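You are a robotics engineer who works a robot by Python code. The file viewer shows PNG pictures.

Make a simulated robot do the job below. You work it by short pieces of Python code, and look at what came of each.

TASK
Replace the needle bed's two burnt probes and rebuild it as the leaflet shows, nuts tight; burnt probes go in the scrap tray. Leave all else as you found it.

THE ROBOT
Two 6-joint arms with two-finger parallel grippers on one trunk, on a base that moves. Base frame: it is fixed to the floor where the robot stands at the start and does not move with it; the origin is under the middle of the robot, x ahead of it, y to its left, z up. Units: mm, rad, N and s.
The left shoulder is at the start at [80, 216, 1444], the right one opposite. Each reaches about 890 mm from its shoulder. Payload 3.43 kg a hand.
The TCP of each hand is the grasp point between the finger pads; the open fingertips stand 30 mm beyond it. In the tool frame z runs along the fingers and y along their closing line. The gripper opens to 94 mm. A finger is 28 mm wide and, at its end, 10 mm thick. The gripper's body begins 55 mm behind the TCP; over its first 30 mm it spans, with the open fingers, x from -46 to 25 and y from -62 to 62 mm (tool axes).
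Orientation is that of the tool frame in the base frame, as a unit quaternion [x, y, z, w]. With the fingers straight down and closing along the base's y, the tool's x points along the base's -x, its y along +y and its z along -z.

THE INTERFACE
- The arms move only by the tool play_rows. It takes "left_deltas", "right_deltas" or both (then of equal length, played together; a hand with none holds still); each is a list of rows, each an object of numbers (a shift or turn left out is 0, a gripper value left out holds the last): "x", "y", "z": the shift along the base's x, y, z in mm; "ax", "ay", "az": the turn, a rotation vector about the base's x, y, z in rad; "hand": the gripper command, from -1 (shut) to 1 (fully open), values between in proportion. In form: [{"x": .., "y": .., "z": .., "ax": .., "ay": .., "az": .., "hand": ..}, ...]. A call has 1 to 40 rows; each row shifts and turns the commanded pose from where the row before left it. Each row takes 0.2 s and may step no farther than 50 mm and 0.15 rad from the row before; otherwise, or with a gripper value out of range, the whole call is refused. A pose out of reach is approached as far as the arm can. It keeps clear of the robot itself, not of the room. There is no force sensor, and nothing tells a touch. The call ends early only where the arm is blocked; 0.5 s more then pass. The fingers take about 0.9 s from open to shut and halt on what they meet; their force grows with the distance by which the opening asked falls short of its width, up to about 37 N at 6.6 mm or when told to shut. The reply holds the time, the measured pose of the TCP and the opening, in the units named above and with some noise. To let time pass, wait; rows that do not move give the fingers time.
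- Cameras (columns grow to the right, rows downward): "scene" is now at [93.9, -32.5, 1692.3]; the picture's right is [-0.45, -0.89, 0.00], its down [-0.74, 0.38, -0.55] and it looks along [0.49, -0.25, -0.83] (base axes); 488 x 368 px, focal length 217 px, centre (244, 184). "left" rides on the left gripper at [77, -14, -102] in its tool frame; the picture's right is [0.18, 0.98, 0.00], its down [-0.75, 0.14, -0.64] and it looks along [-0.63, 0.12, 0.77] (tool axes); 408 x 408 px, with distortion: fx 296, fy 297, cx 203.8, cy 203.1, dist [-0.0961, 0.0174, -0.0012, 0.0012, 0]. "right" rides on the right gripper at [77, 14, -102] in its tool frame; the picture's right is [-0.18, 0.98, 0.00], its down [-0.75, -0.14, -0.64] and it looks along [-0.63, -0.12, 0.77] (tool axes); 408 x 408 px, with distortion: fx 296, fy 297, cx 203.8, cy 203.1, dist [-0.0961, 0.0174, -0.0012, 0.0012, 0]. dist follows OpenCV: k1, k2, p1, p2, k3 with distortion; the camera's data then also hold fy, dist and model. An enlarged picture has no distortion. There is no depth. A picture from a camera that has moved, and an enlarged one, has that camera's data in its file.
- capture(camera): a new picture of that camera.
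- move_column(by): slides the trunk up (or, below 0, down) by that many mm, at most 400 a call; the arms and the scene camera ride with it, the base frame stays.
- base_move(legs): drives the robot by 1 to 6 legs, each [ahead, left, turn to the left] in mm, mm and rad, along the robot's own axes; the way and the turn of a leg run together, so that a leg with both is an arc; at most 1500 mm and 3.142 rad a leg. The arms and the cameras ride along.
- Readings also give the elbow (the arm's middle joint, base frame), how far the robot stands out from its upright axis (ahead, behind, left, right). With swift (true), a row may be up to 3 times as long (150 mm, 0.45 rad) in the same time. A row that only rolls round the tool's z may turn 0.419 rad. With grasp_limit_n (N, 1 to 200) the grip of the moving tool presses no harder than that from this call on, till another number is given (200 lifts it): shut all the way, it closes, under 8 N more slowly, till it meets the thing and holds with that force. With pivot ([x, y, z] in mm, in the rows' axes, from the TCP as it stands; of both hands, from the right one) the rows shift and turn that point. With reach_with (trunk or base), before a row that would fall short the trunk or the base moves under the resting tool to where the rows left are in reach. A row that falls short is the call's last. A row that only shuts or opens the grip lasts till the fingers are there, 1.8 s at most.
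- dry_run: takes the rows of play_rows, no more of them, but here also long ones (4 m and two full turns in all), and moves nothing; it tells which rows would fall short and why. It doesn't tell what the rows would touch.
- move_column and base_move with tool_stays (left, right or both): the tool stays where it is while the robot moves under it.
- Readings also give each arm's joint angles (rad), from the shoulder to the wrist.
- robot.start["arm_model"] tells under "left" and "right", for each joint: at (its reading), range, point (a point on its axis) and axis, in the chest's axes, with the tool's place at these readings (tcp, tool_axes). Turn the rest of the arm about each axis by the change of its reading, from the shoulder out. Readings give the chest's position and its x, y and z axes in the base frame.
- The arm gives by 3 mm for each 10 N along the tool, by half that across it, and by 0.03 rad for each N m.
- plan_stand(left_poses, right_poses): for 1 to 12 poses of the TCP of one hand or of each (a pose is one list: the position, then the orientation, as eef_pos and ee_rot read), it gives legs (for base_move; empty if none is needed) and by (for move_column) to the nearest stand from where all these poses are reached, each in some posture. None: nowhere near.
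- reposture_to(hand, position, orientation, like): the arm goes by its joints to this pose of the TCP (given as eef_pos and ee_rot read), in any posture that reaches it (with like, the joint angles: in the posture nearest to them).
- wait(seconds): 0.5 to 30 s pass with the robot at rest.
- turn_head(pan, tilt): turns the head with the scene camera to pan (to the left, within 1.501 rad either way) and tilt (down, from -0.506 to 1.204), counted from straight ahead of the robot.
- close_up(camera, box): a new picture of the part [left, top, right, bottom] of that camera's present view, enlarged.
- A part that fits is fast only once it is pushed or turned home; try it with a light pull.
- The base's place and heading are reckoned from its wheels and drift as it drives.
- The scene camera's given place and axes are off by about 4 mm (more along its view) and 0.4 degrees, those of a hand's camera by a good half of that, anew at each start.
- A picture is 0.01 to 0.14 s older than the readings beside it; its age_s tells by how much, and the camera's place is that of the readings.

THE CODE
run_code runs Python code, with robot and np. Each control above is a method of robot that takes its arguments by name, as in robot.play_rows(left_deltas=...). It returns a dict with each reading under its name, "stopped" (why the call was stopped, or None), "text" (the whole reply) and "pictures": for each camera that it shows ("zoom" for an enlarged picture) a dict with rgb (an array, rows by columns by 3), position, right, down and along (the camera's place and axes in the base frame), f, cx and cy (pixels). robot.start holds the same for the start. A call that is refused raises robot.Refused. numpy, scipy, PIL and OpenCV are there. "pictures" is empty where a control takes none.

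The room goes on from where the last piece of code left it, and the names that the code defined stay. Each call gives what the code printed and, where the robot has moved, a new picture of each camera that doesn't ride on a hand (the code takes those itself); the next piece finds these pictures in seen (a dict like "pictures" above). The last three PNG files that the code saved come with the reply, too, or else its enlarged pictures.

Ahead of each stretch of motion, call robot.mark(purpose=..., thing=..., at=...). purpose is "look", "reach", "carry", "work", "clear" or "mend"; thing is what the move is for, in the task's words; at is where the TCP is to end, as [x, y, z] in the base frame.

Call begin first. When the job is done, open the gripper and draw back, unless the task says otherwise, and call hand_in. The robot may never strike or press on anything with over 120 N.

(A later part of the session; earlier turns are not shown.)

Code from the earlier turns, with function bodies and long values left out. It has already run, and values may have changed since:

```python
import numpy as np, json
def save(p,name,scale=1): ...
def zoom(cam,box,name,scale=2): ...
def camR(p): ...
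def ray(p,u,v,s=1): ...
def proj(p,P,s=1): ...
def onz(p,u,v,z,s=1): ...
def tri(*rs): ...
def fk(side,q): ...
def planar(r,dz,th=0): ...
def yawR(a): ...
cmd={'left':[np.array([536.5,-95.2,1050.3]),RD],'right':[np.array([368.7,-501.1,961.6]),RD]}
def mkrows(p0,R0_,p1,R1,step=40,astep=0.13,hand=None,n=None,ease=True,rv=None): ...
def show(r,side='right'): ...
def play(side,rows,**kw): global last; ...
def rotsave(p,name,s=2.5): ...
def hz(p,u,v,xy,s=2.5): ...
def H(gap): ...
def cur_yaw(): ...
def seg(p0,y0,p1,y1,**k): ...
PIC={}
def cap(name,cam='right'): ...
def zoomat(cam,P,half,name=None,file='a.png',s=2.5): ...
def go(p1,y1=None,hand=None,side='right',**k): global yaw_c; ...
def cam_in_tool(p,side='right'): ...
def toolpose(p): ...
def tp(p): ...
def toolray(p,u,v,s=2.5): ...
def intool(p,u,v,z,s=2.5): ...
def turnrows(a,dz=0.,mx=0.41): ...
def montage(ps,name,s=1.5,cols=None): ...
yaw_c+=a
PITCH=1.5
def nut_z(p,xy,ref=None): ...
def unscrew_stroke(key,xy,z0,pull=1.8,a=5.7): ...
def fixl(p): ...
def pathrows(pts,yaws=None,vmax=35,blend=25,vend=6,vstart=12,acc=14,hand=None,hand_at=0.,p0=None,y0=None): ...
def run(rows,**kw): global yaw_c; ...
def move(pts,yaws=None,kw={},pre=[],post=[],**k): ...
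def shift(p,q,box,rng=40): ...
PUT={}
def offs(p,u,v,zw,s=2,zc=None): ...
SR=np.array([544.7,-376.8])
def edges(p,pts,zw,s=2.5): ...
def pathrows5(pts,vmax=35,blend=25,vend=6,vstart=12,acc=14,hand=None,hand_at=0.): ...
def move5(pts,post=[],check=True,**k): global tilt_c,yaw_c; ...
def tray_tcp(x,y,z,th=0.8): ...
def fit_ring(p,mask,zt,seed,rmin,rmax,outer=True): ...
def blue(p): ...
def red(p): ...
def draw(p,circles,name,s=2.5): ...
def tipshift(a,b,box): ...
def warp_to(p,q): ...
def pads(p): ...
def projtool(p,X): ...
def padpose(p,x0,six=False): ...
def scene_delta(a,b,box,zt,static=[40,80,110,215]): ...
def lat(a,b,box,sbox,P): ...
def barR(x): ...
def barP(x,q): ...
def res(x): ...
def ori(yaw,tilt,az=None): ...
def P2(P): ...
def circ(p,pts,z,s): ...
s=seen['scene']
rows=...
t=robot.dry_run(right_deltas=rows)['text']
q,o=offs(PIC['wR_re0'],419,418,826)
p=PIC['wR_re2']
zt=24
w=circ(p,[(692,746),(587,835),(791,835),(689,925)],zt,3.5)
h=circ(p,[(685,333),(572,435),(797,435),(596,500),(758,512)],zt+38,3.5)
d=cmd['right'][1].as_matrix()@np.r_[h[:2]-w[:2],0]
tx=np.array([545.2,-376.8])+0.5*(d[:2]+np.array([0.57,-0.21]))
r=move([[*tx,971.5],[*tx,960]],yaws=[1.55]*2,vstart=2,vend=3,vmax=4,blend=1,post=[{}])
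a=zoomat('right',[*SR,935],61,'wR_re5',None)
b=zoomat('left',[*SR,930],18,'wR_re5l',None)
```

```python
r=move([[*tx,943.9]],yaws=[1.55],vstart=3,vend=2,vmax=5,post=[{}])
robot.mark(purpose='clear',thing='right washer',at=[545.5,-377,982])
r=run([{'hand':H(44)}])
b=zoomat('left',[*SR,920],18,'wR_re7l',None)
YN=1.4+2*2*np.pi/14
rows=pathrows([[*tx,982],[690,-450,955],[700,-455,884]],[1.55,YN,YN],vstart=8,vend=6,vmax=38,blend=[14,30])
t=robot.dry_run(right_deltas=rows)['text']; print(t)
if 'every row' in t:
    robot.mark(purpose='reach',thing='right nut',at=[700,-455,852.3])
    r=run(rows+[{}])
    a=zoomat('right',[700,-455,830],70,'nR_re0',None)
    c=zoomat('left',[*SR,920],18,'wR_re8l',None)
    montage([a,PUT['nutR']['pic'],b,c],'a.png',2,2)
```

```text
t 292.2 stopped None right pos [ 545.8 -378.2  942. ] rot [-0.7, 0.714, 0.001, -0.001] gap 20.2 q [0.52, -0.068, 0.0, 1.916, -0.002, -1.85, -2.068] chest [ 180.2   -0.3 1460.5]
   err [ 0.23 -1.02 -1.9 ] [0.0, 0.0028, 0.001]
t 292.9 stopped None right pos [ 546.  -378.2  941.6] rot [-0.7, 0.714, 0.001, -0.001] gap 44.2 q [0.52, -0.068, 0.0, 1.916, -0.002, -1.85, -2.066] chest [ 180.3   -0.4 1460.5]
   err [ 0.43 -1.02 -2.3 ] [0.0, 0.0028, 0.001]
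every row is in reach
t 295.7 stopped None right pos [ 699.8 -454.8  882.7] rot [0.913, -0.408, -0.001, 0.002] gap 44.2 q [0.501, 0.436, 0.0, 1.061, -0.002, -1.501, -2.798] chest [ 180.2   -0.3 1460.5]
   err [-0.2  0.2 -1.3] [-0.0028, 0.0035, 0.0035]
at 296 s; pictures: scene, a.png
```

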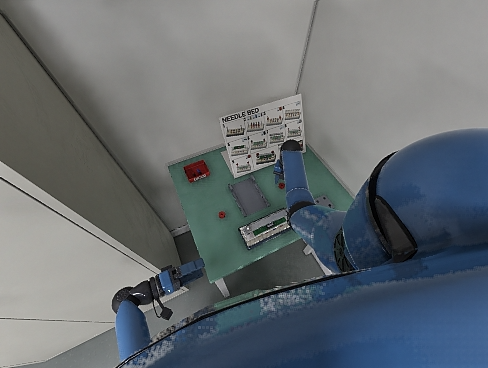

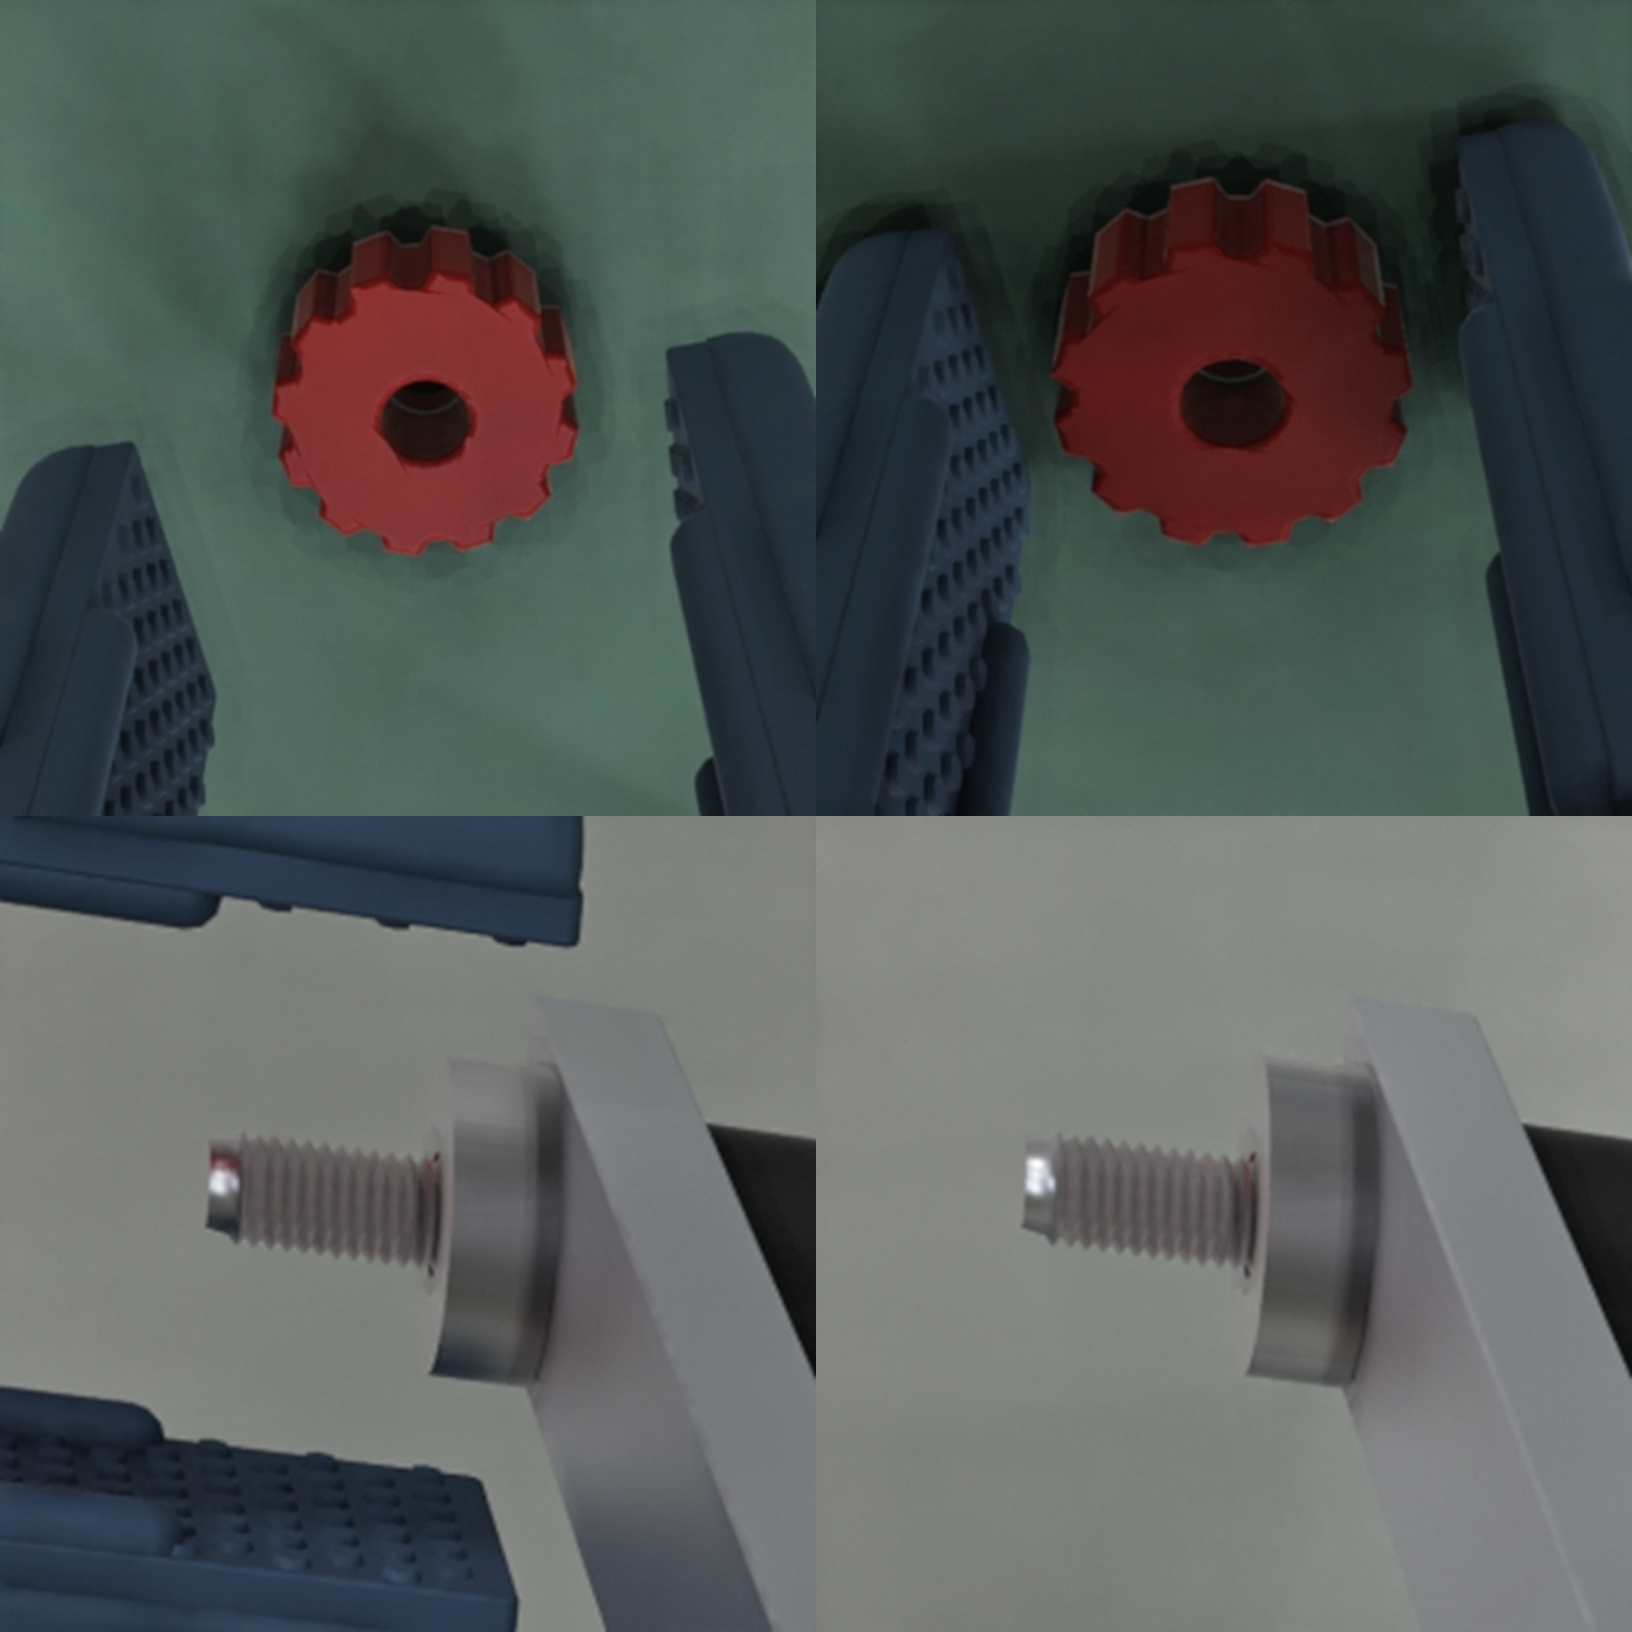

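```python
q,o=offs(PIC['nR_re0'],426,421,833.5); print(q,o, offs(PUT['nutR']['pic'],417,402,833.5))
tx=np.array([700,-455])+o
r=move([[*tx,852.4]],yaws=[YN],vstart=8,vend=3,vmax=12,post=[{}])
a=zoomat('right',[700,-455,830],70,'nR_re1',None)
montage([a],'a.png',3,1)
```

```text
[2.08 0.61] [ 0.92 -1.96] (array([0.5 , 0.56]), array([-0.64, -0.4 ]))
t 296.8 stopped None right pos [ 700.7 -457.3  852. ] rot [0.913, -0.408, -0.001, 0.002] gap 44.2 q [0.504, 0.475, 0.0, 0.897, -0.002, -1.375, -2.801] chest [ 180.4   -0.4 1460.5]
   err [-0.22 -0.34 -0.4 ] [-0.0028, 0.0035, 0.0035]
at 297 s; pictures: scene, a.png
```

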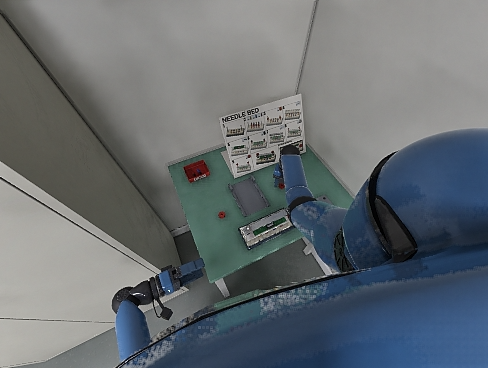

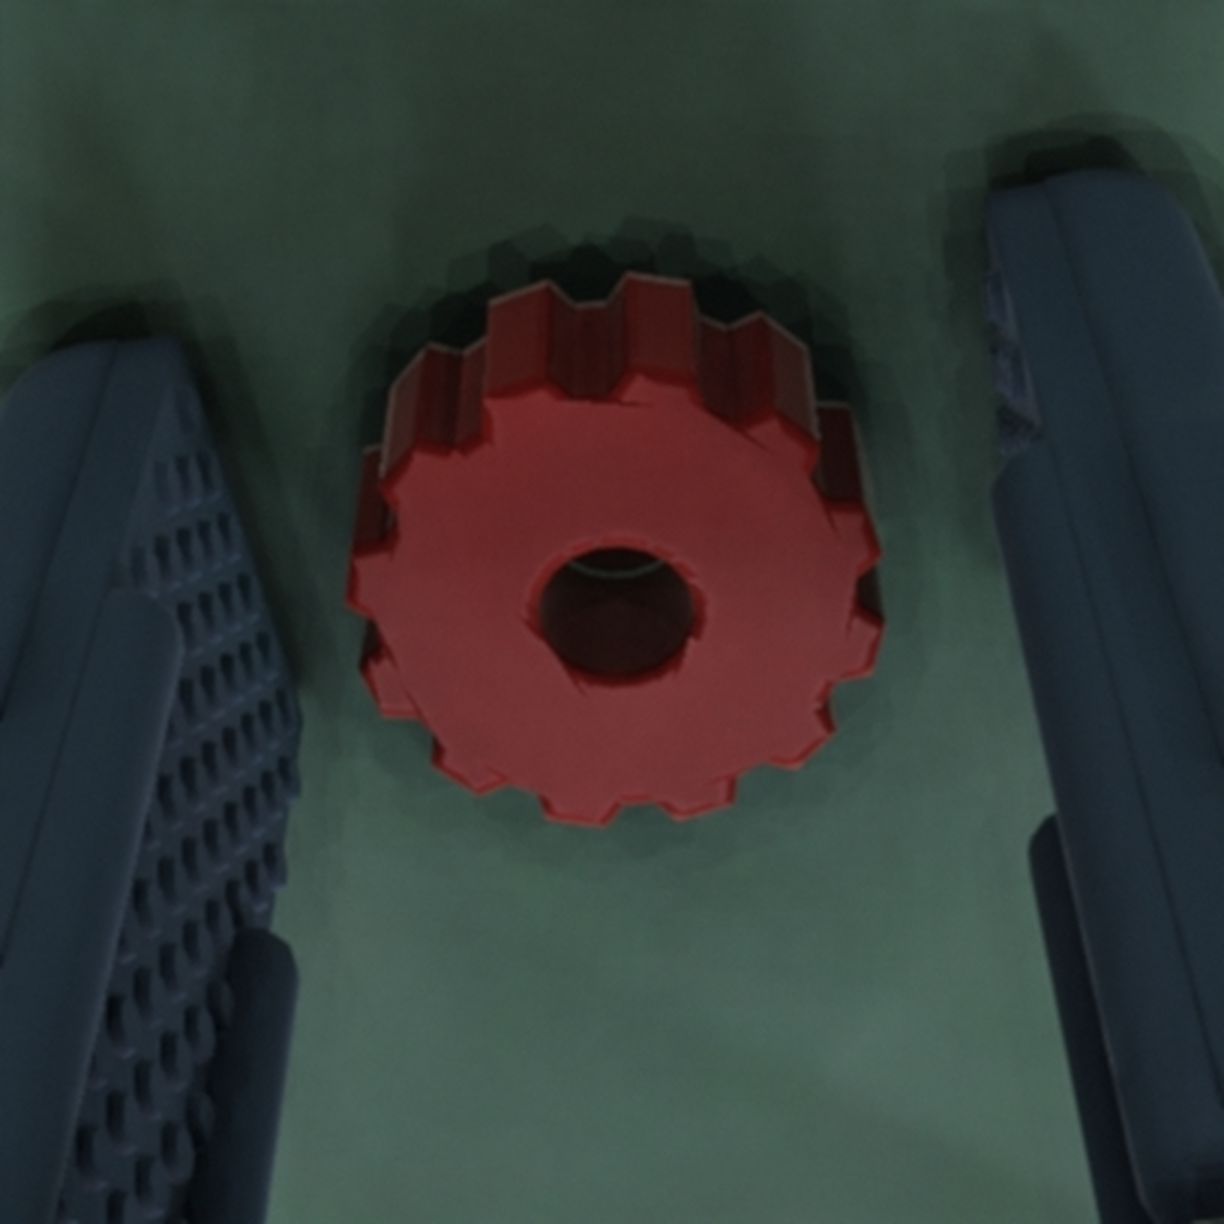

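```python
q,o=offs(PIC['nR_re1'],617,612,833.5,3); print(q,o)
print([k for k in PIC if k.startswith('n')])
for k in [k for k in PIC if k.startswith('n')]:
    p=PIC[k]; print(k, np.round(p['cmd'][0],1) if 'cmd' in p else None, round(p['f']), np.round(p['position']))
```

```text
[-0.61 -0.13] [-0.3   0.54]
['n1_full', 'n1', 'n2', 'n2l', 'n3', 'n3l', 'n4', 'n4l', 'n5', 'n5l', 'n6', 'n6l', 'n7', 'n7l', 'nL_l', 'nL', 'nL2', 'nL2_l', 'nR_re0', 'nR_re1']
n1_full None 296 [ 543. -314. 1085.]
n1 [ 543. -392.  984.] 972 [ 543. -314. 1085.]
n2 [ 543.  -377.5  970. ] 988 [ 615. -405. 1072.]
n2l [ 543.  -377.5  970. ] 1579 [412. 137. 984.]
n3 [ 545.2 -376.5  952.5] 993 [ 619. -403. 1053.]
n3l [ 545.2 -376.5  952.5] 1581 [412. 137. 984.]
n4 [ 545.2 -376.5  952.5] 993 [ 619. -404. 1053.]
n4l [ 545.2 -376.5  952.5] 1581 [412. 137. 984.]
n5 [ 545.2 -376.5  953.3] 993 [ 472. -347. 1055.]
n5l [ 545.2 -376.5  953.3] 1581 [412. 137. 984.]
n6 [ 545.2 -376.5  953.8] 993 [ 589. -442. 1054.]
n6l [ 545.2 -376.5  953.8] 1581 [412. 136. 984.]
n7 [ 545.2 -376.5  954.9] 993 [ 589. -444. 1057.]
n7l [ 545.2 -376.5  954.9] 1579 [411. 138. 984.]
nL_l [ 548.  -193.3  971. ] 1449 [410. 137. 984.]
nL [ 548.  -193.3  971. ] 988 [ 625. -181. 1072.]
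nL2 [ 548.7 -192.4  952.2] 993 [ 625. -180. 1052.]
nL2_l [ 548.7 -192.4  952.2] 1449 [410. 137. 984.]
nR_re0 [ 700. -455.  884.] 840 [ 739. -522.  986.]
nR_re1 [ 700.9 -457.   852.4] 848 [ 742. -524.  953.]
at 297 s; pictures: none, as the robot has not moved
```

```python
r=run([{'x':-0.3,'y':0.5},{'hand':-1}])
a0=zoomat('right',[700,-455,830],70,'nR_re2',None)
if 25<r['right_finger_gap']<32:
    robot.mark(purpose='carry',thing='right nut',at=[545.5,-376.8,959])
    r=move([[696,-454,955],[580,-395,983],[545.4,-376.8,974]],yaws=[YN]*3,vstart=8,vend=4,vmax=35,blend=[30,15],post=[{}])
a=zoomat('right',[*SR,945],65,'nR_re3',None)
b=zoomat('left',[*SR,938],16,'nR_re3l',None)
montage([a],'a.png',3.5,1); montage([b],'b.png',3,1)
```

```text
t 297.9 stopped None right pos [ 700.3 -456.9  852.5] rot [0.913, -0.408, -0.001, 0.002] gap 28.7 q [0.504, 0.473, 0.0, 0.902, -0.002, -1.379, -2.801] chest [ 180.3   -0.3 1460.5]
   err [-0.32 -0.44  0.1 ] [-0.0028, 0.0035, 0.0035]
t 300.5 stopped None right pos [ 545.  -376.1  972.8] rot [0.913, -0.408, -0.001, 0.002] gap 28.7 q [0.518, -0.049, 0.0, 1.995, -0.002, -1.95, -2.817] chest [ 180.    -0.2 1460.5]
   err [-0.4  0.7 -1.2] [-0.0028, 0.0035, 0.0035]
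at 301 s; pictures: scene, a.png, b.png
```

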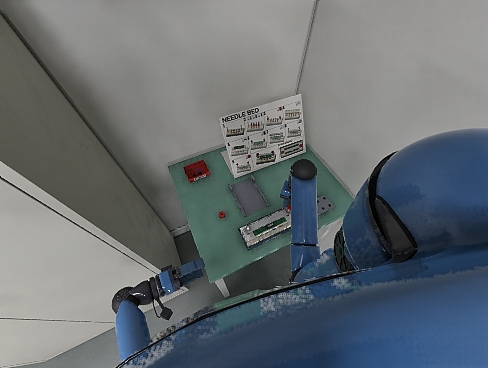

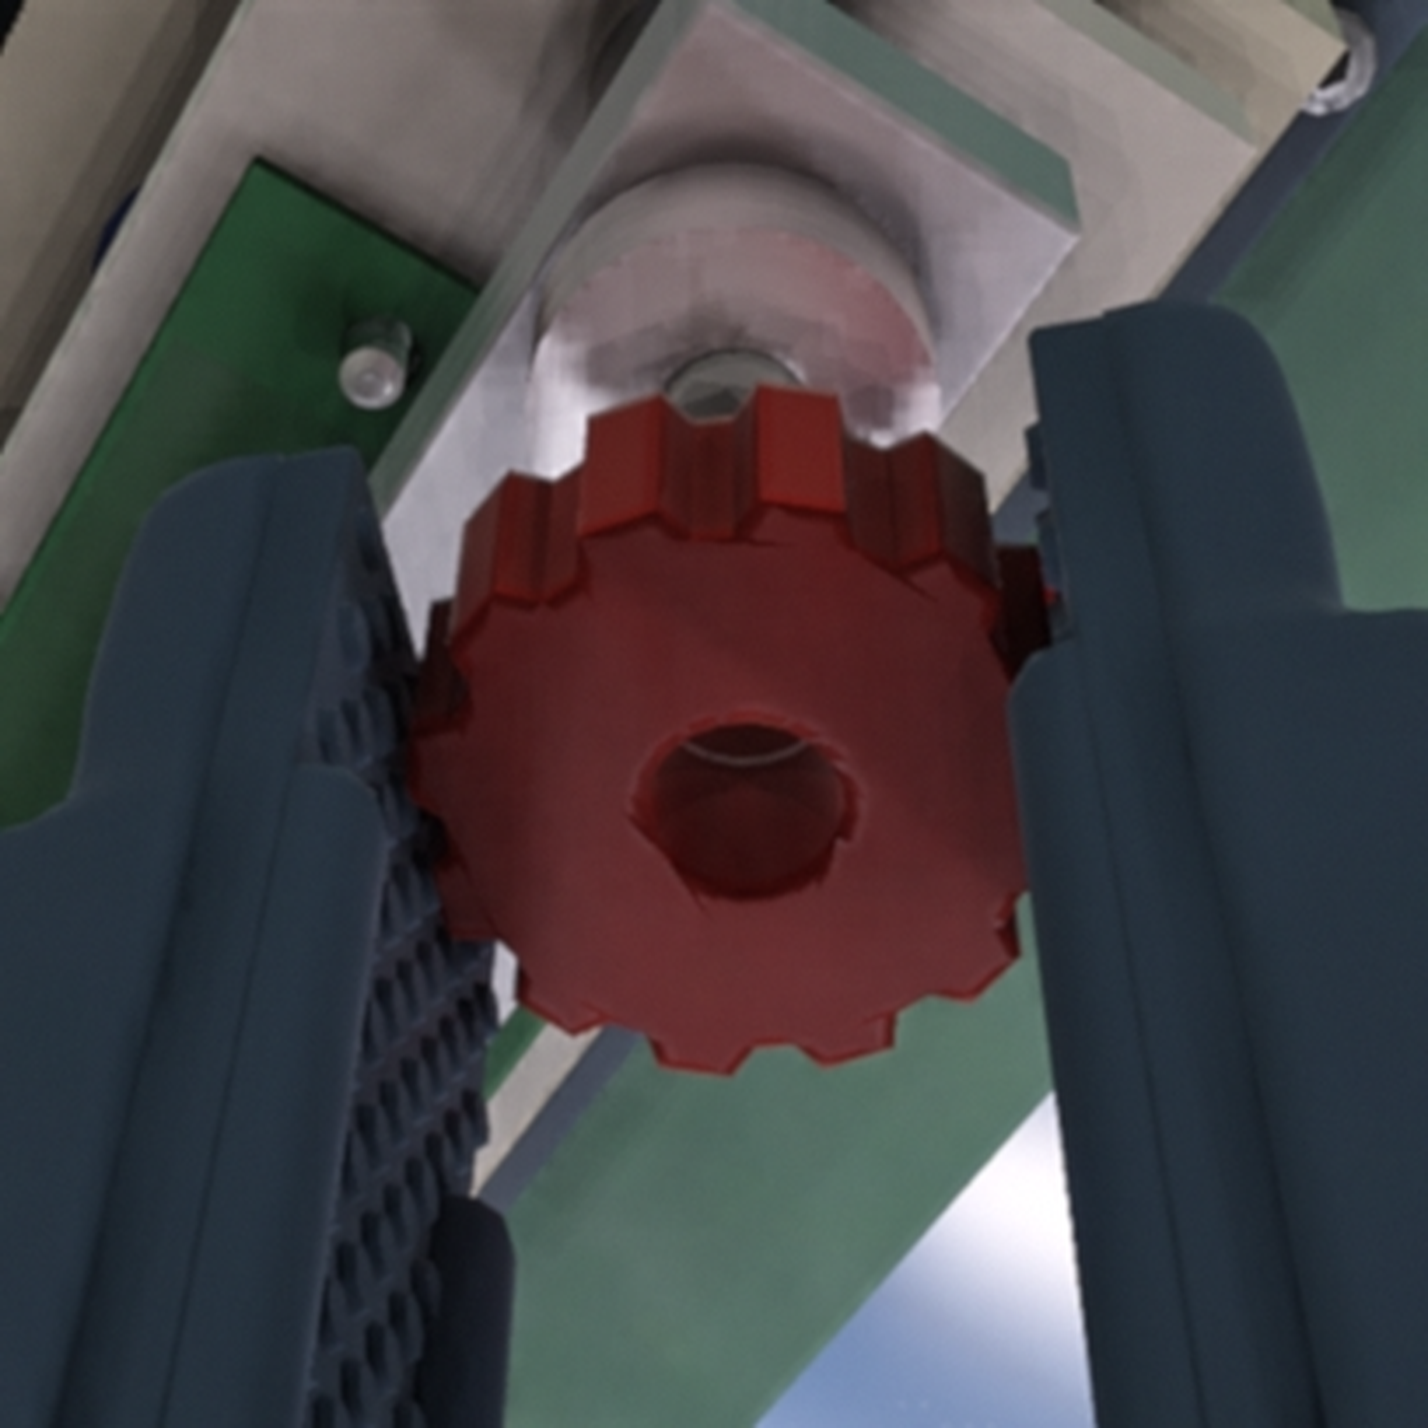

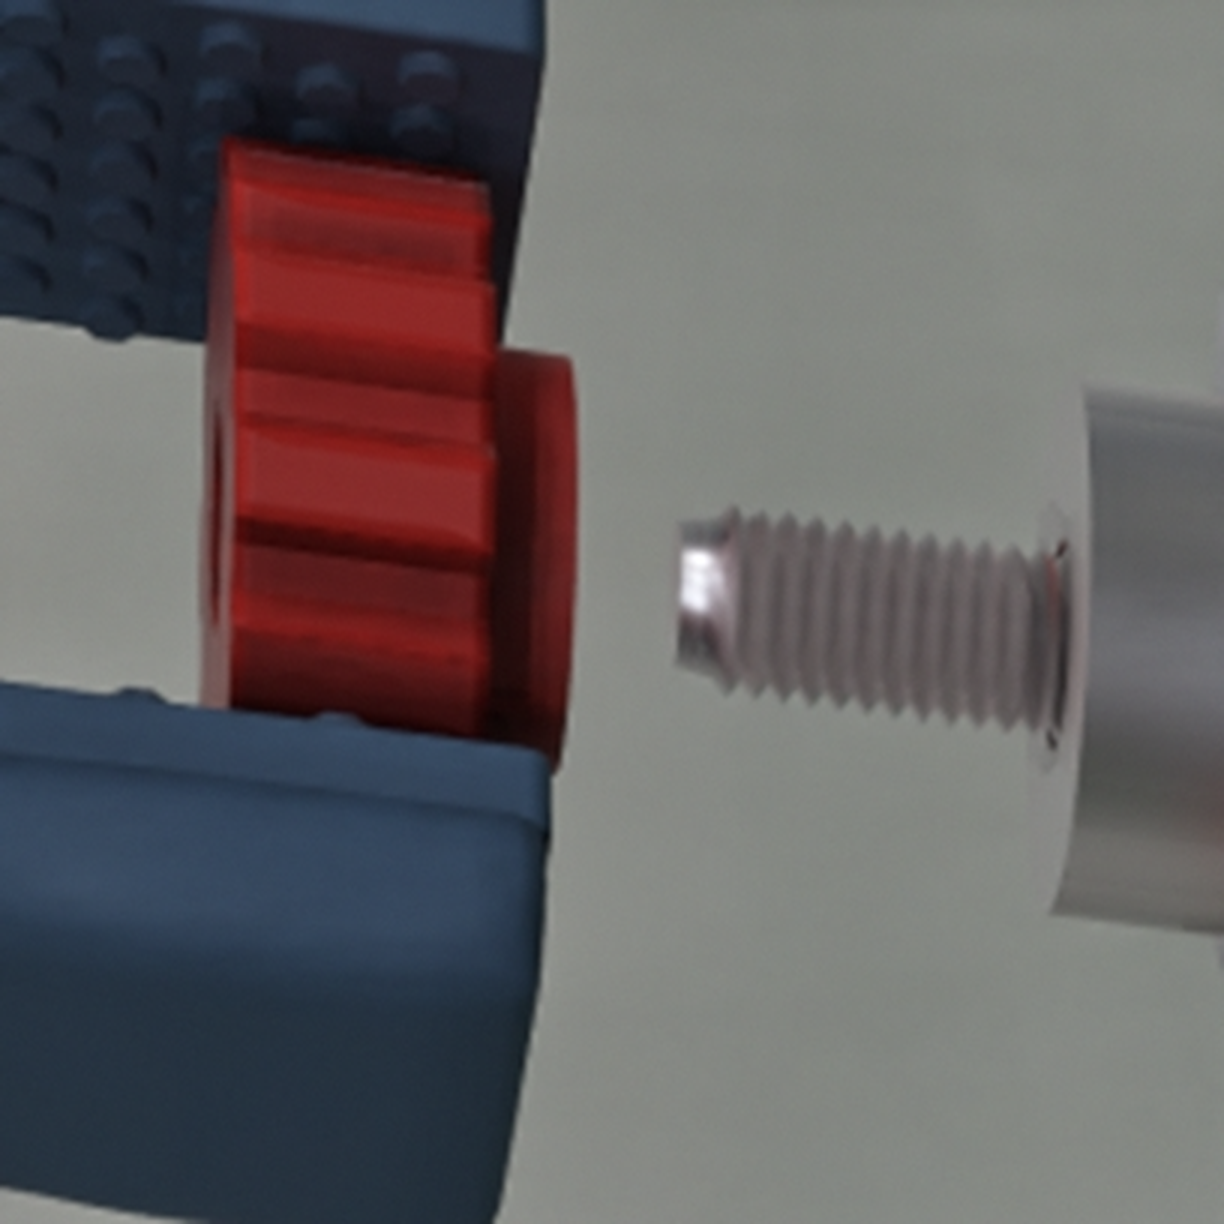

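```python
p=PIC['nR_re3']
for zt in (16.5,17.5,18.5):
    n=circ(p,[(746,708),(630,808),(862,800),(748,903)],zt,3.5); no=circ(p,[(780,505),(410,790),(730,1075),(830,1066),(975,998),(575,1033),(500,598),(945,550)],zt,3.5)
    w=circ(p,[(735,228),(533,400),(940,400),(560,322),(905,320),(640,252),(830,252)],zt+35,3.5)
    d=cmd['right'][1].as_matrix()@np.r_[w[:2]-0.5*(n[:2]+no[:2]),0]
    print(zt,n,no,w,d)
```

```text
16.5 [2.24 0.04 5.05] [ 2.24  0.17 14.69] [ 3.23 -0.35 10.57] [ 1.   -0.44 -0.  ]
17.5 [ 1.61 -0.08  5.09] [ 1.61  0.06 14.82] [ 2.75 -0.44 10.64] [ 1.08 -0.56 -0.  ]
18.5 [ 0.98 -0.19  5.13] [ 0.98 -0.06 14.94] [ 2.27 -0.53 10.71] [ 1.16 -0.69 -0.  ]
at 301 s; pictures: none, as the robot has not moved
```

```python
XR=np.array([546.1,-377.3])
r=move([[*XR,972],[*XR,961]],yaws=[YN]*2,vstart=2,vend=2,vmax=3.5,blend=1,post=[{}])
a=zoomat('right',[*SR,935],65,'nR_re4',None)
b=zoomat('left',[*SR,930],16,'nR_re4l',None)
montage([a,b],'a.png',2.4,2)
```

```text
t 301.7 stopped None right pos [ 546.4 -377.2  959.8] rot [0.913, -0.408, -0.002, 0.002] gap 28.7 q [0.517, -0.056, 0.0, 1.958, -0.003, -1.908, -2.815] chest [ 180.2   -0.4 1460.5]
   err [ 0.3  0.1 -1.2] [-0.002, 0.0053, 0.0035]
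at 302 s; pictures: scene, a.png
```

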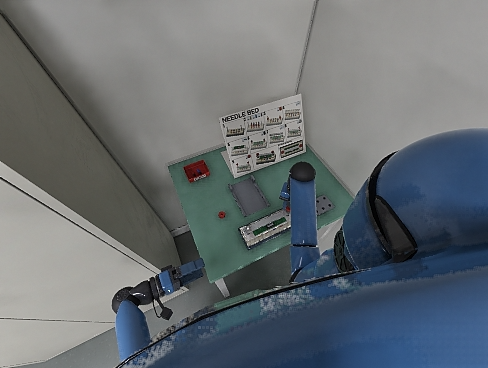

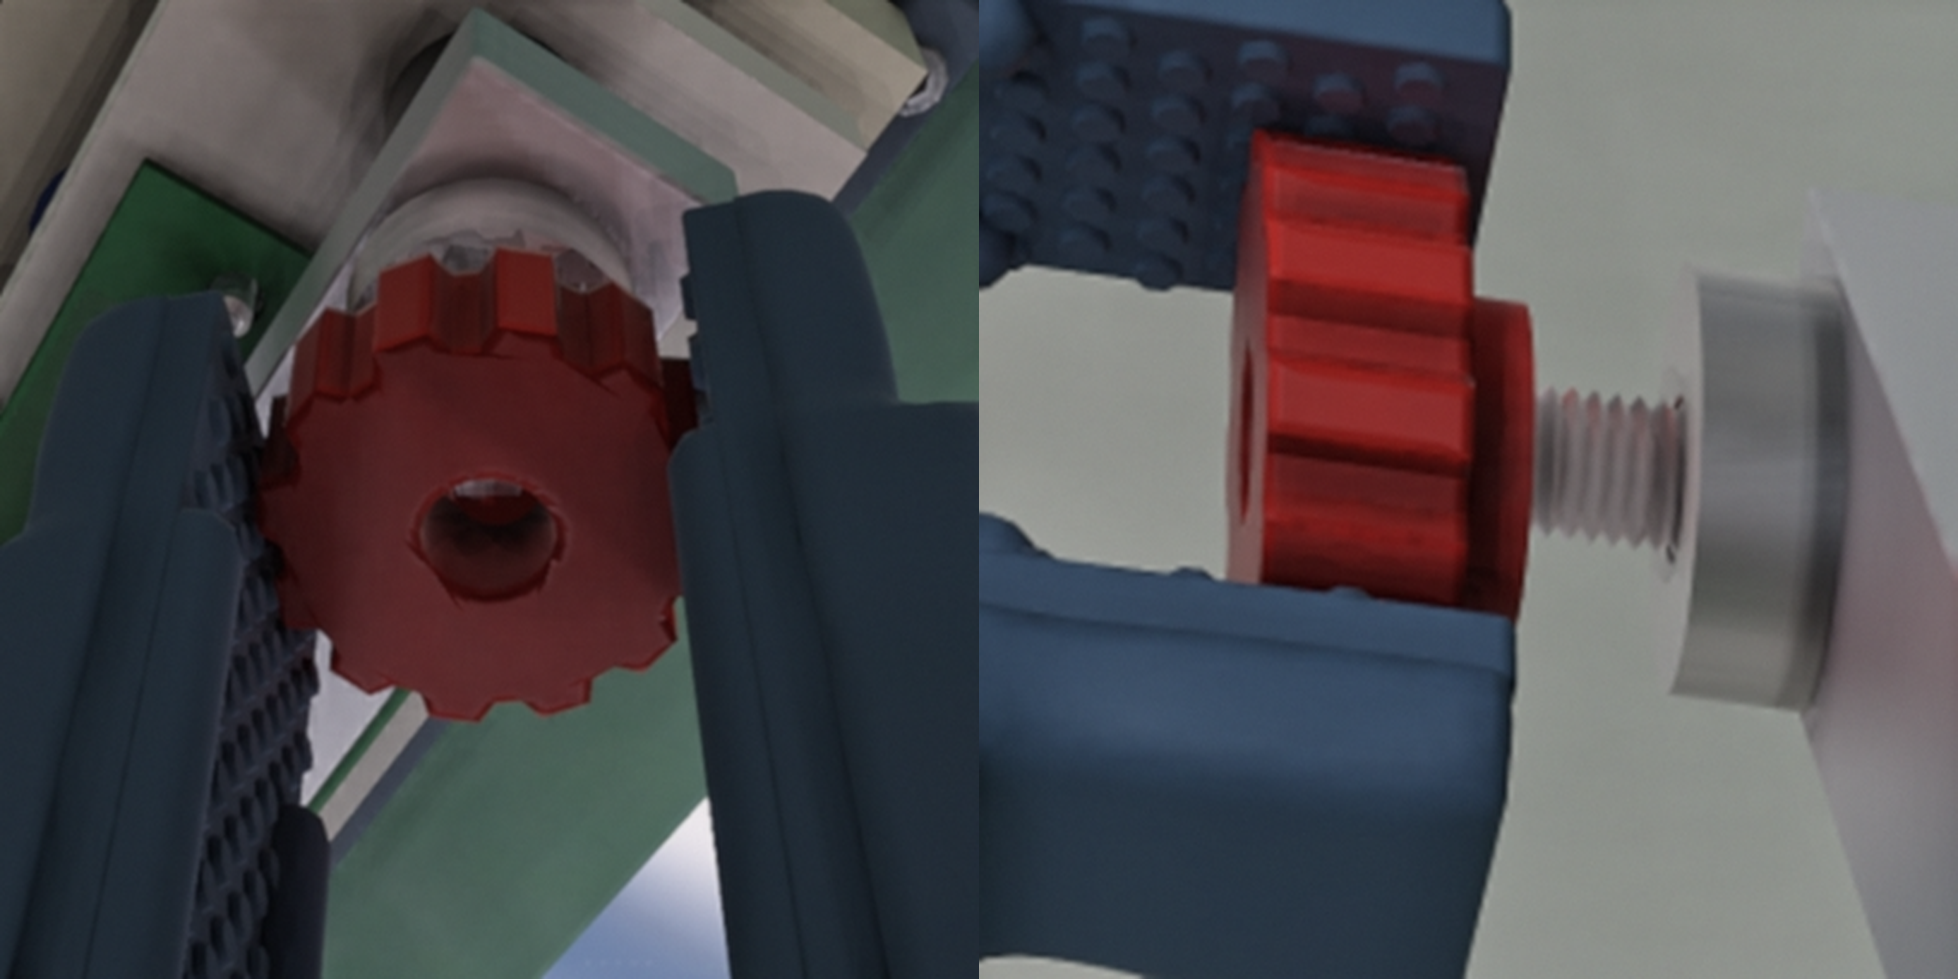

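```python
b=zoomat('left',[*SR,924],11,'nR_re5l',None)
a=zoomat('right',[*SR,935],36,'nR_re5',None)
montage([a],'a.png',3,1); montage([b],'b.png',3,1)
print(b['f'],np.linalg.norm(b['position']-np.r_[SR,924]))
```

```text
4237.9 535.8944112416176
at 302 s; pictures: a.png, b.png
```

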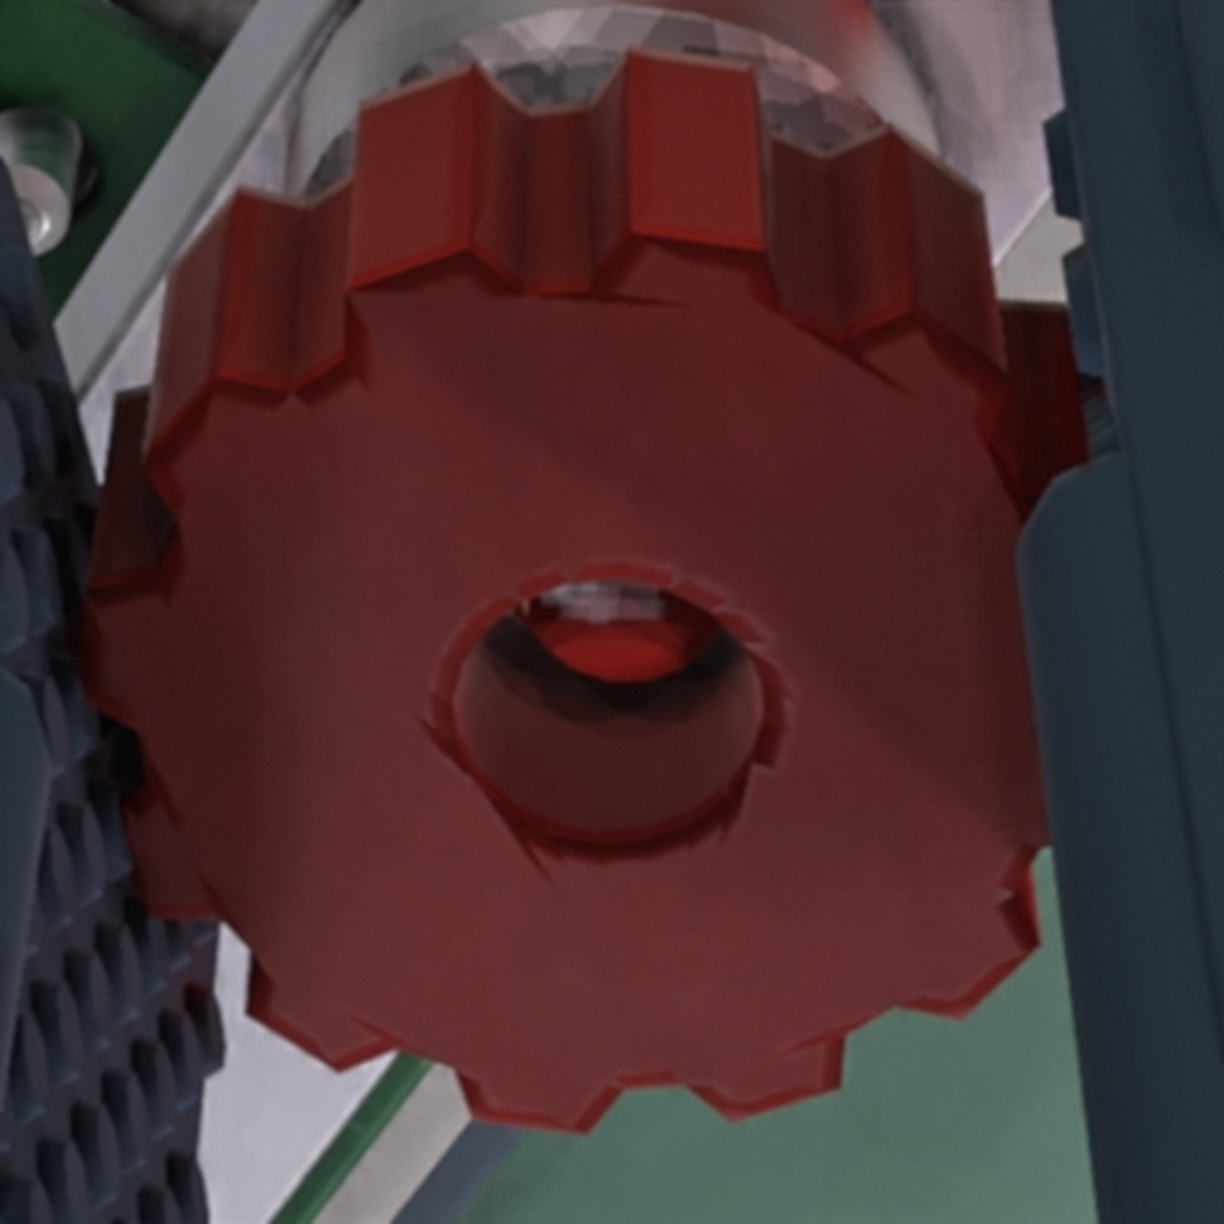

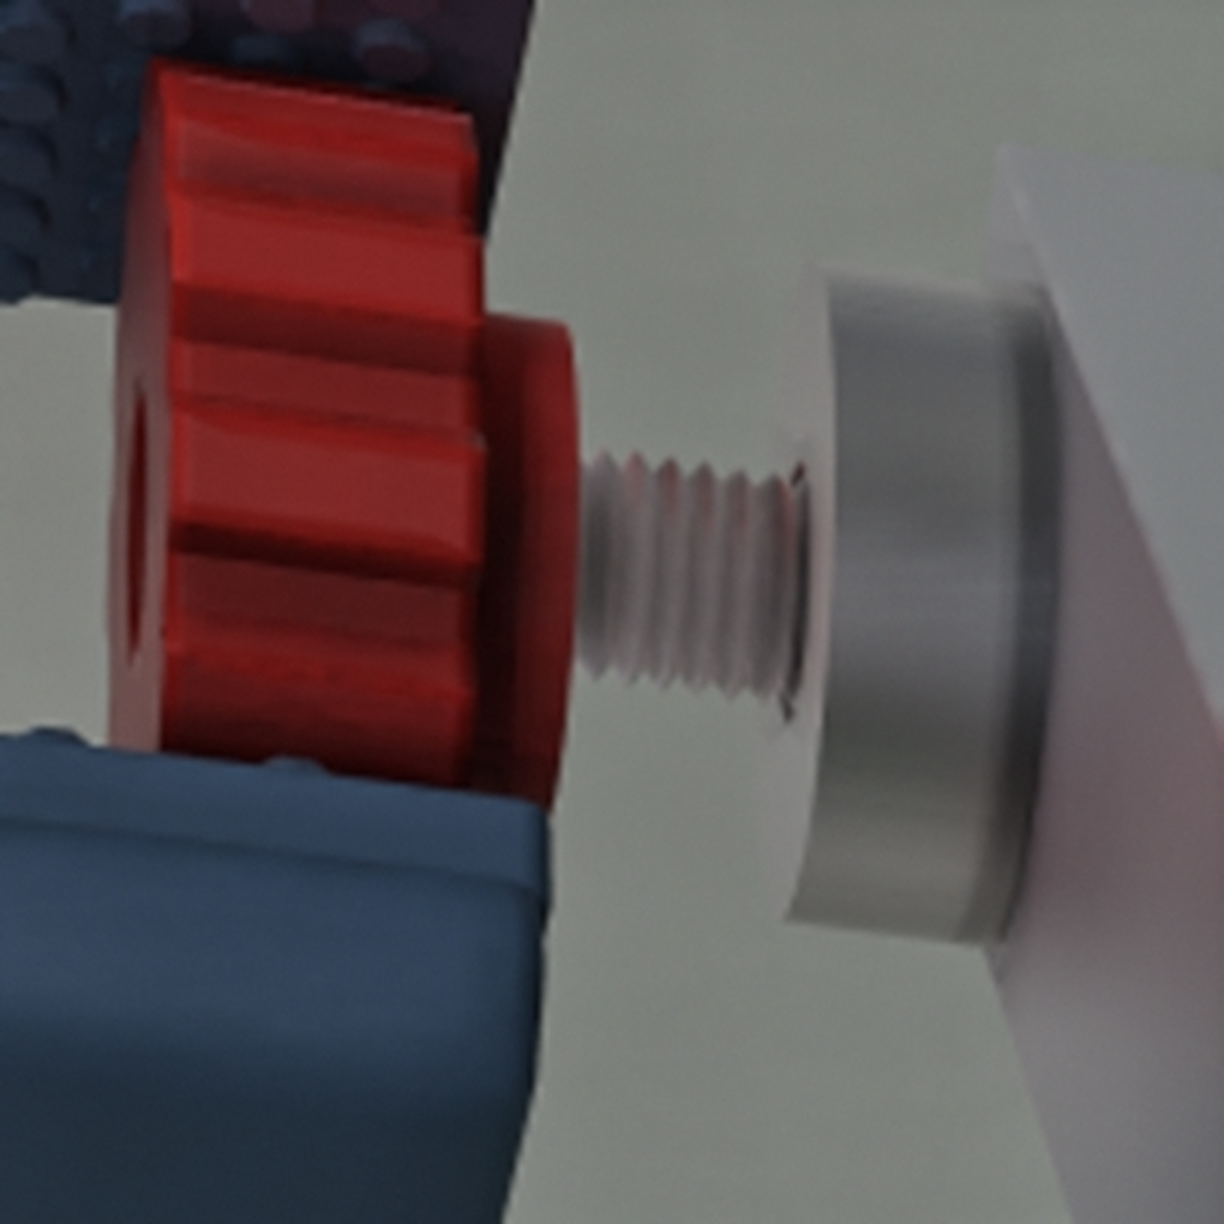

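```python
XR=np.array([545.65,-377.3])
robot.mark(purpose='work',thing='right nut',at=[*XR,952.5])
def gapmm(p,xy):
    """nut's top height in a side picture"""
    return nut_z(p,xy)
l0=zoomat('left',[*SR,930],35,None,None); print('961:',nut_z(l0,SR),'tight ref',nut_z(PIC['n2l'],SR),nut_z(PIC['n3l'],SR))
r=move([[*XR,957.0]],yaws=[YN],vstart=2,vend=1,vmax=2,post=[{}])
l1=zoomat('left',[*SR,930],35,None,None); print('957:',nut_z(l1,SR))
b=zoomat('left',[*SR,924],11,'nR_re6l',None)
montage([PIC['nR_re5l'],b],'a.png',2,2)
```

```text
961: (np.float64(940.87), 62) tight ref (np.float64(932.05), 77) (np.float64(933.72), 32)
t 302.6 stopped None right pos [ 547.1 -377.4  955.6] rot [0.913, -0.408, -0.002, 0.002] gap 28.7 q [0.518, -0.058, 0.0, 1.95, -0.002, -1.895, -2.815] chest [ 179.8   -0.5 1460.5]
   err [ 1.45 -0.1  -1.4 ] [-0.002, 0.0053, 0.0035]
957: (np.float64(937.1), 61)
at 303 s; pictures: scene, a.png
```

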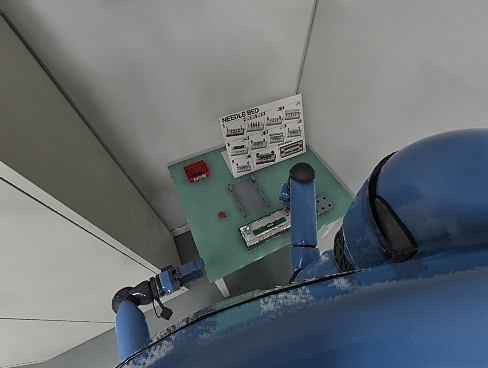

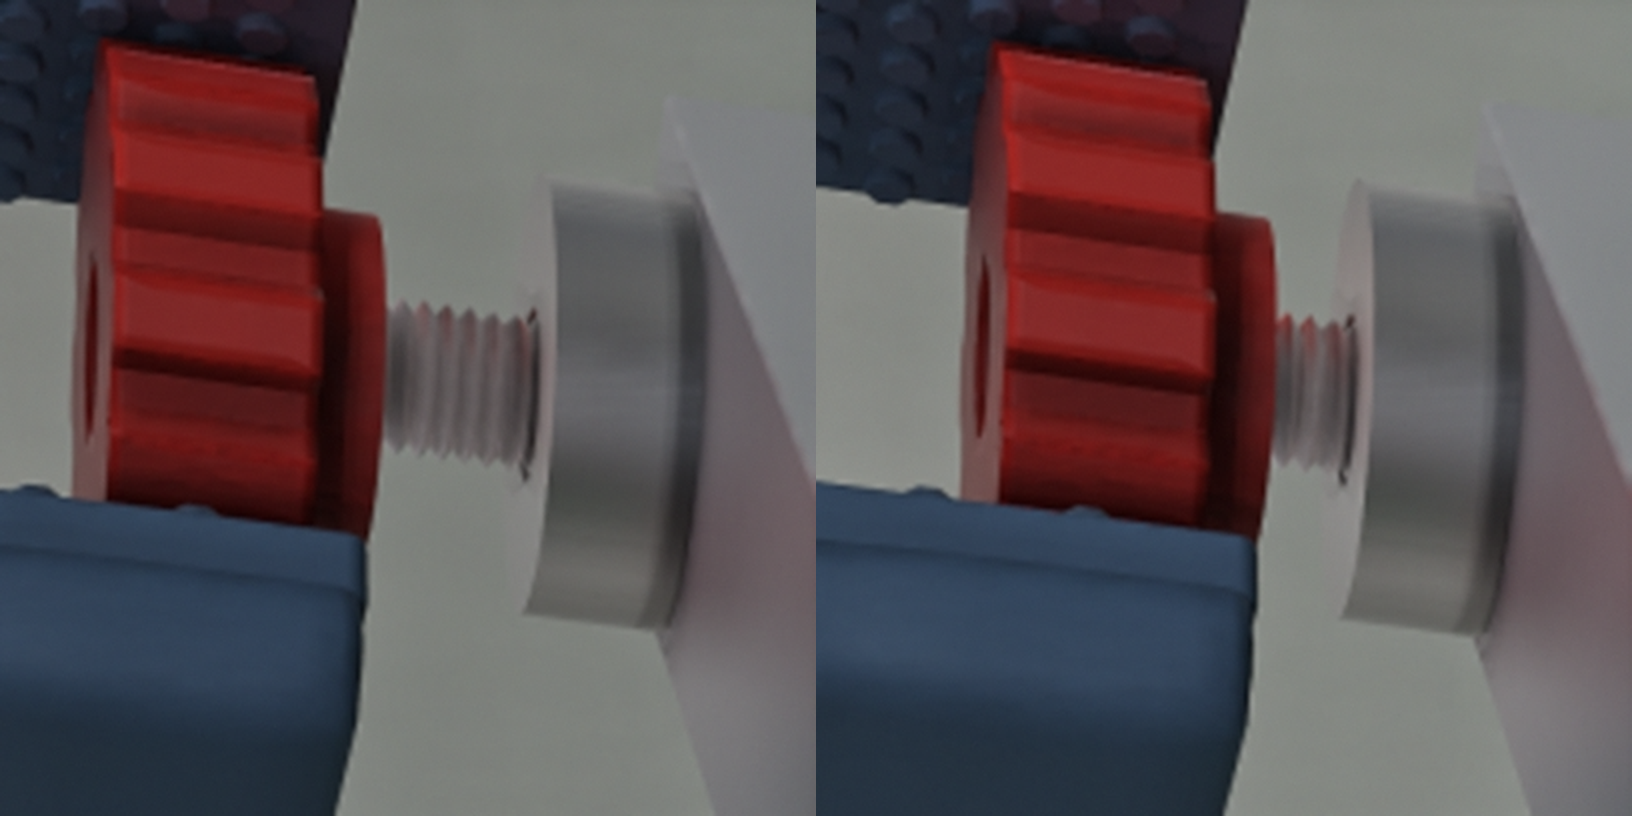

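```python
r=run([{'z':-1.3},{}])
b0=zoomat('left',[*SR,924],11,'nR_re7l',None)
A=5.6
r=run(turnrows(-A,-PITCH*A/2/np.pi)+[{}])
b=zoomat('left',[*SR,924],11,'nR_re8l',None)
a=zoomat('right',[*SR,935],60,'nR_re8',None)
print(cmd['right'][0],yaw_c)
montage([b0,b,PIC['nR_re4'],a],'a.png',2,2)
```

```text
t 303.1 stopped None right pos [ 547.1 -377.3  955.6] rot [0.913, -0.408, -0.001, 0.002] gap 28.7 q [0.518, -0.058, 0.0, 1.95, -0.002, -1.894, -2.815] chest [ 179.7   -0.1 1460.6]
   err [ 1.45  0.   -0.1 ] [-0.0028, 0.0035, 0.0035]
t 306.5 stopped None right pos [ 545.2 -378.5  955.2] rot [0.997, -0.08, 0.0, 0.002] gap 28.7 q [0.518, -0.063, 0.0, 1.95, -0.002, -1.887, 2.786] chest [ 179.9   -0.1 1460.5]
   err [-0.45 -1.2   0.84] [-0.004, 0.0003, 0.0007]
[ 545.65 -377.3   954.36] -3.3024020989743446
at 306 s; pictures: scene, a.png
```

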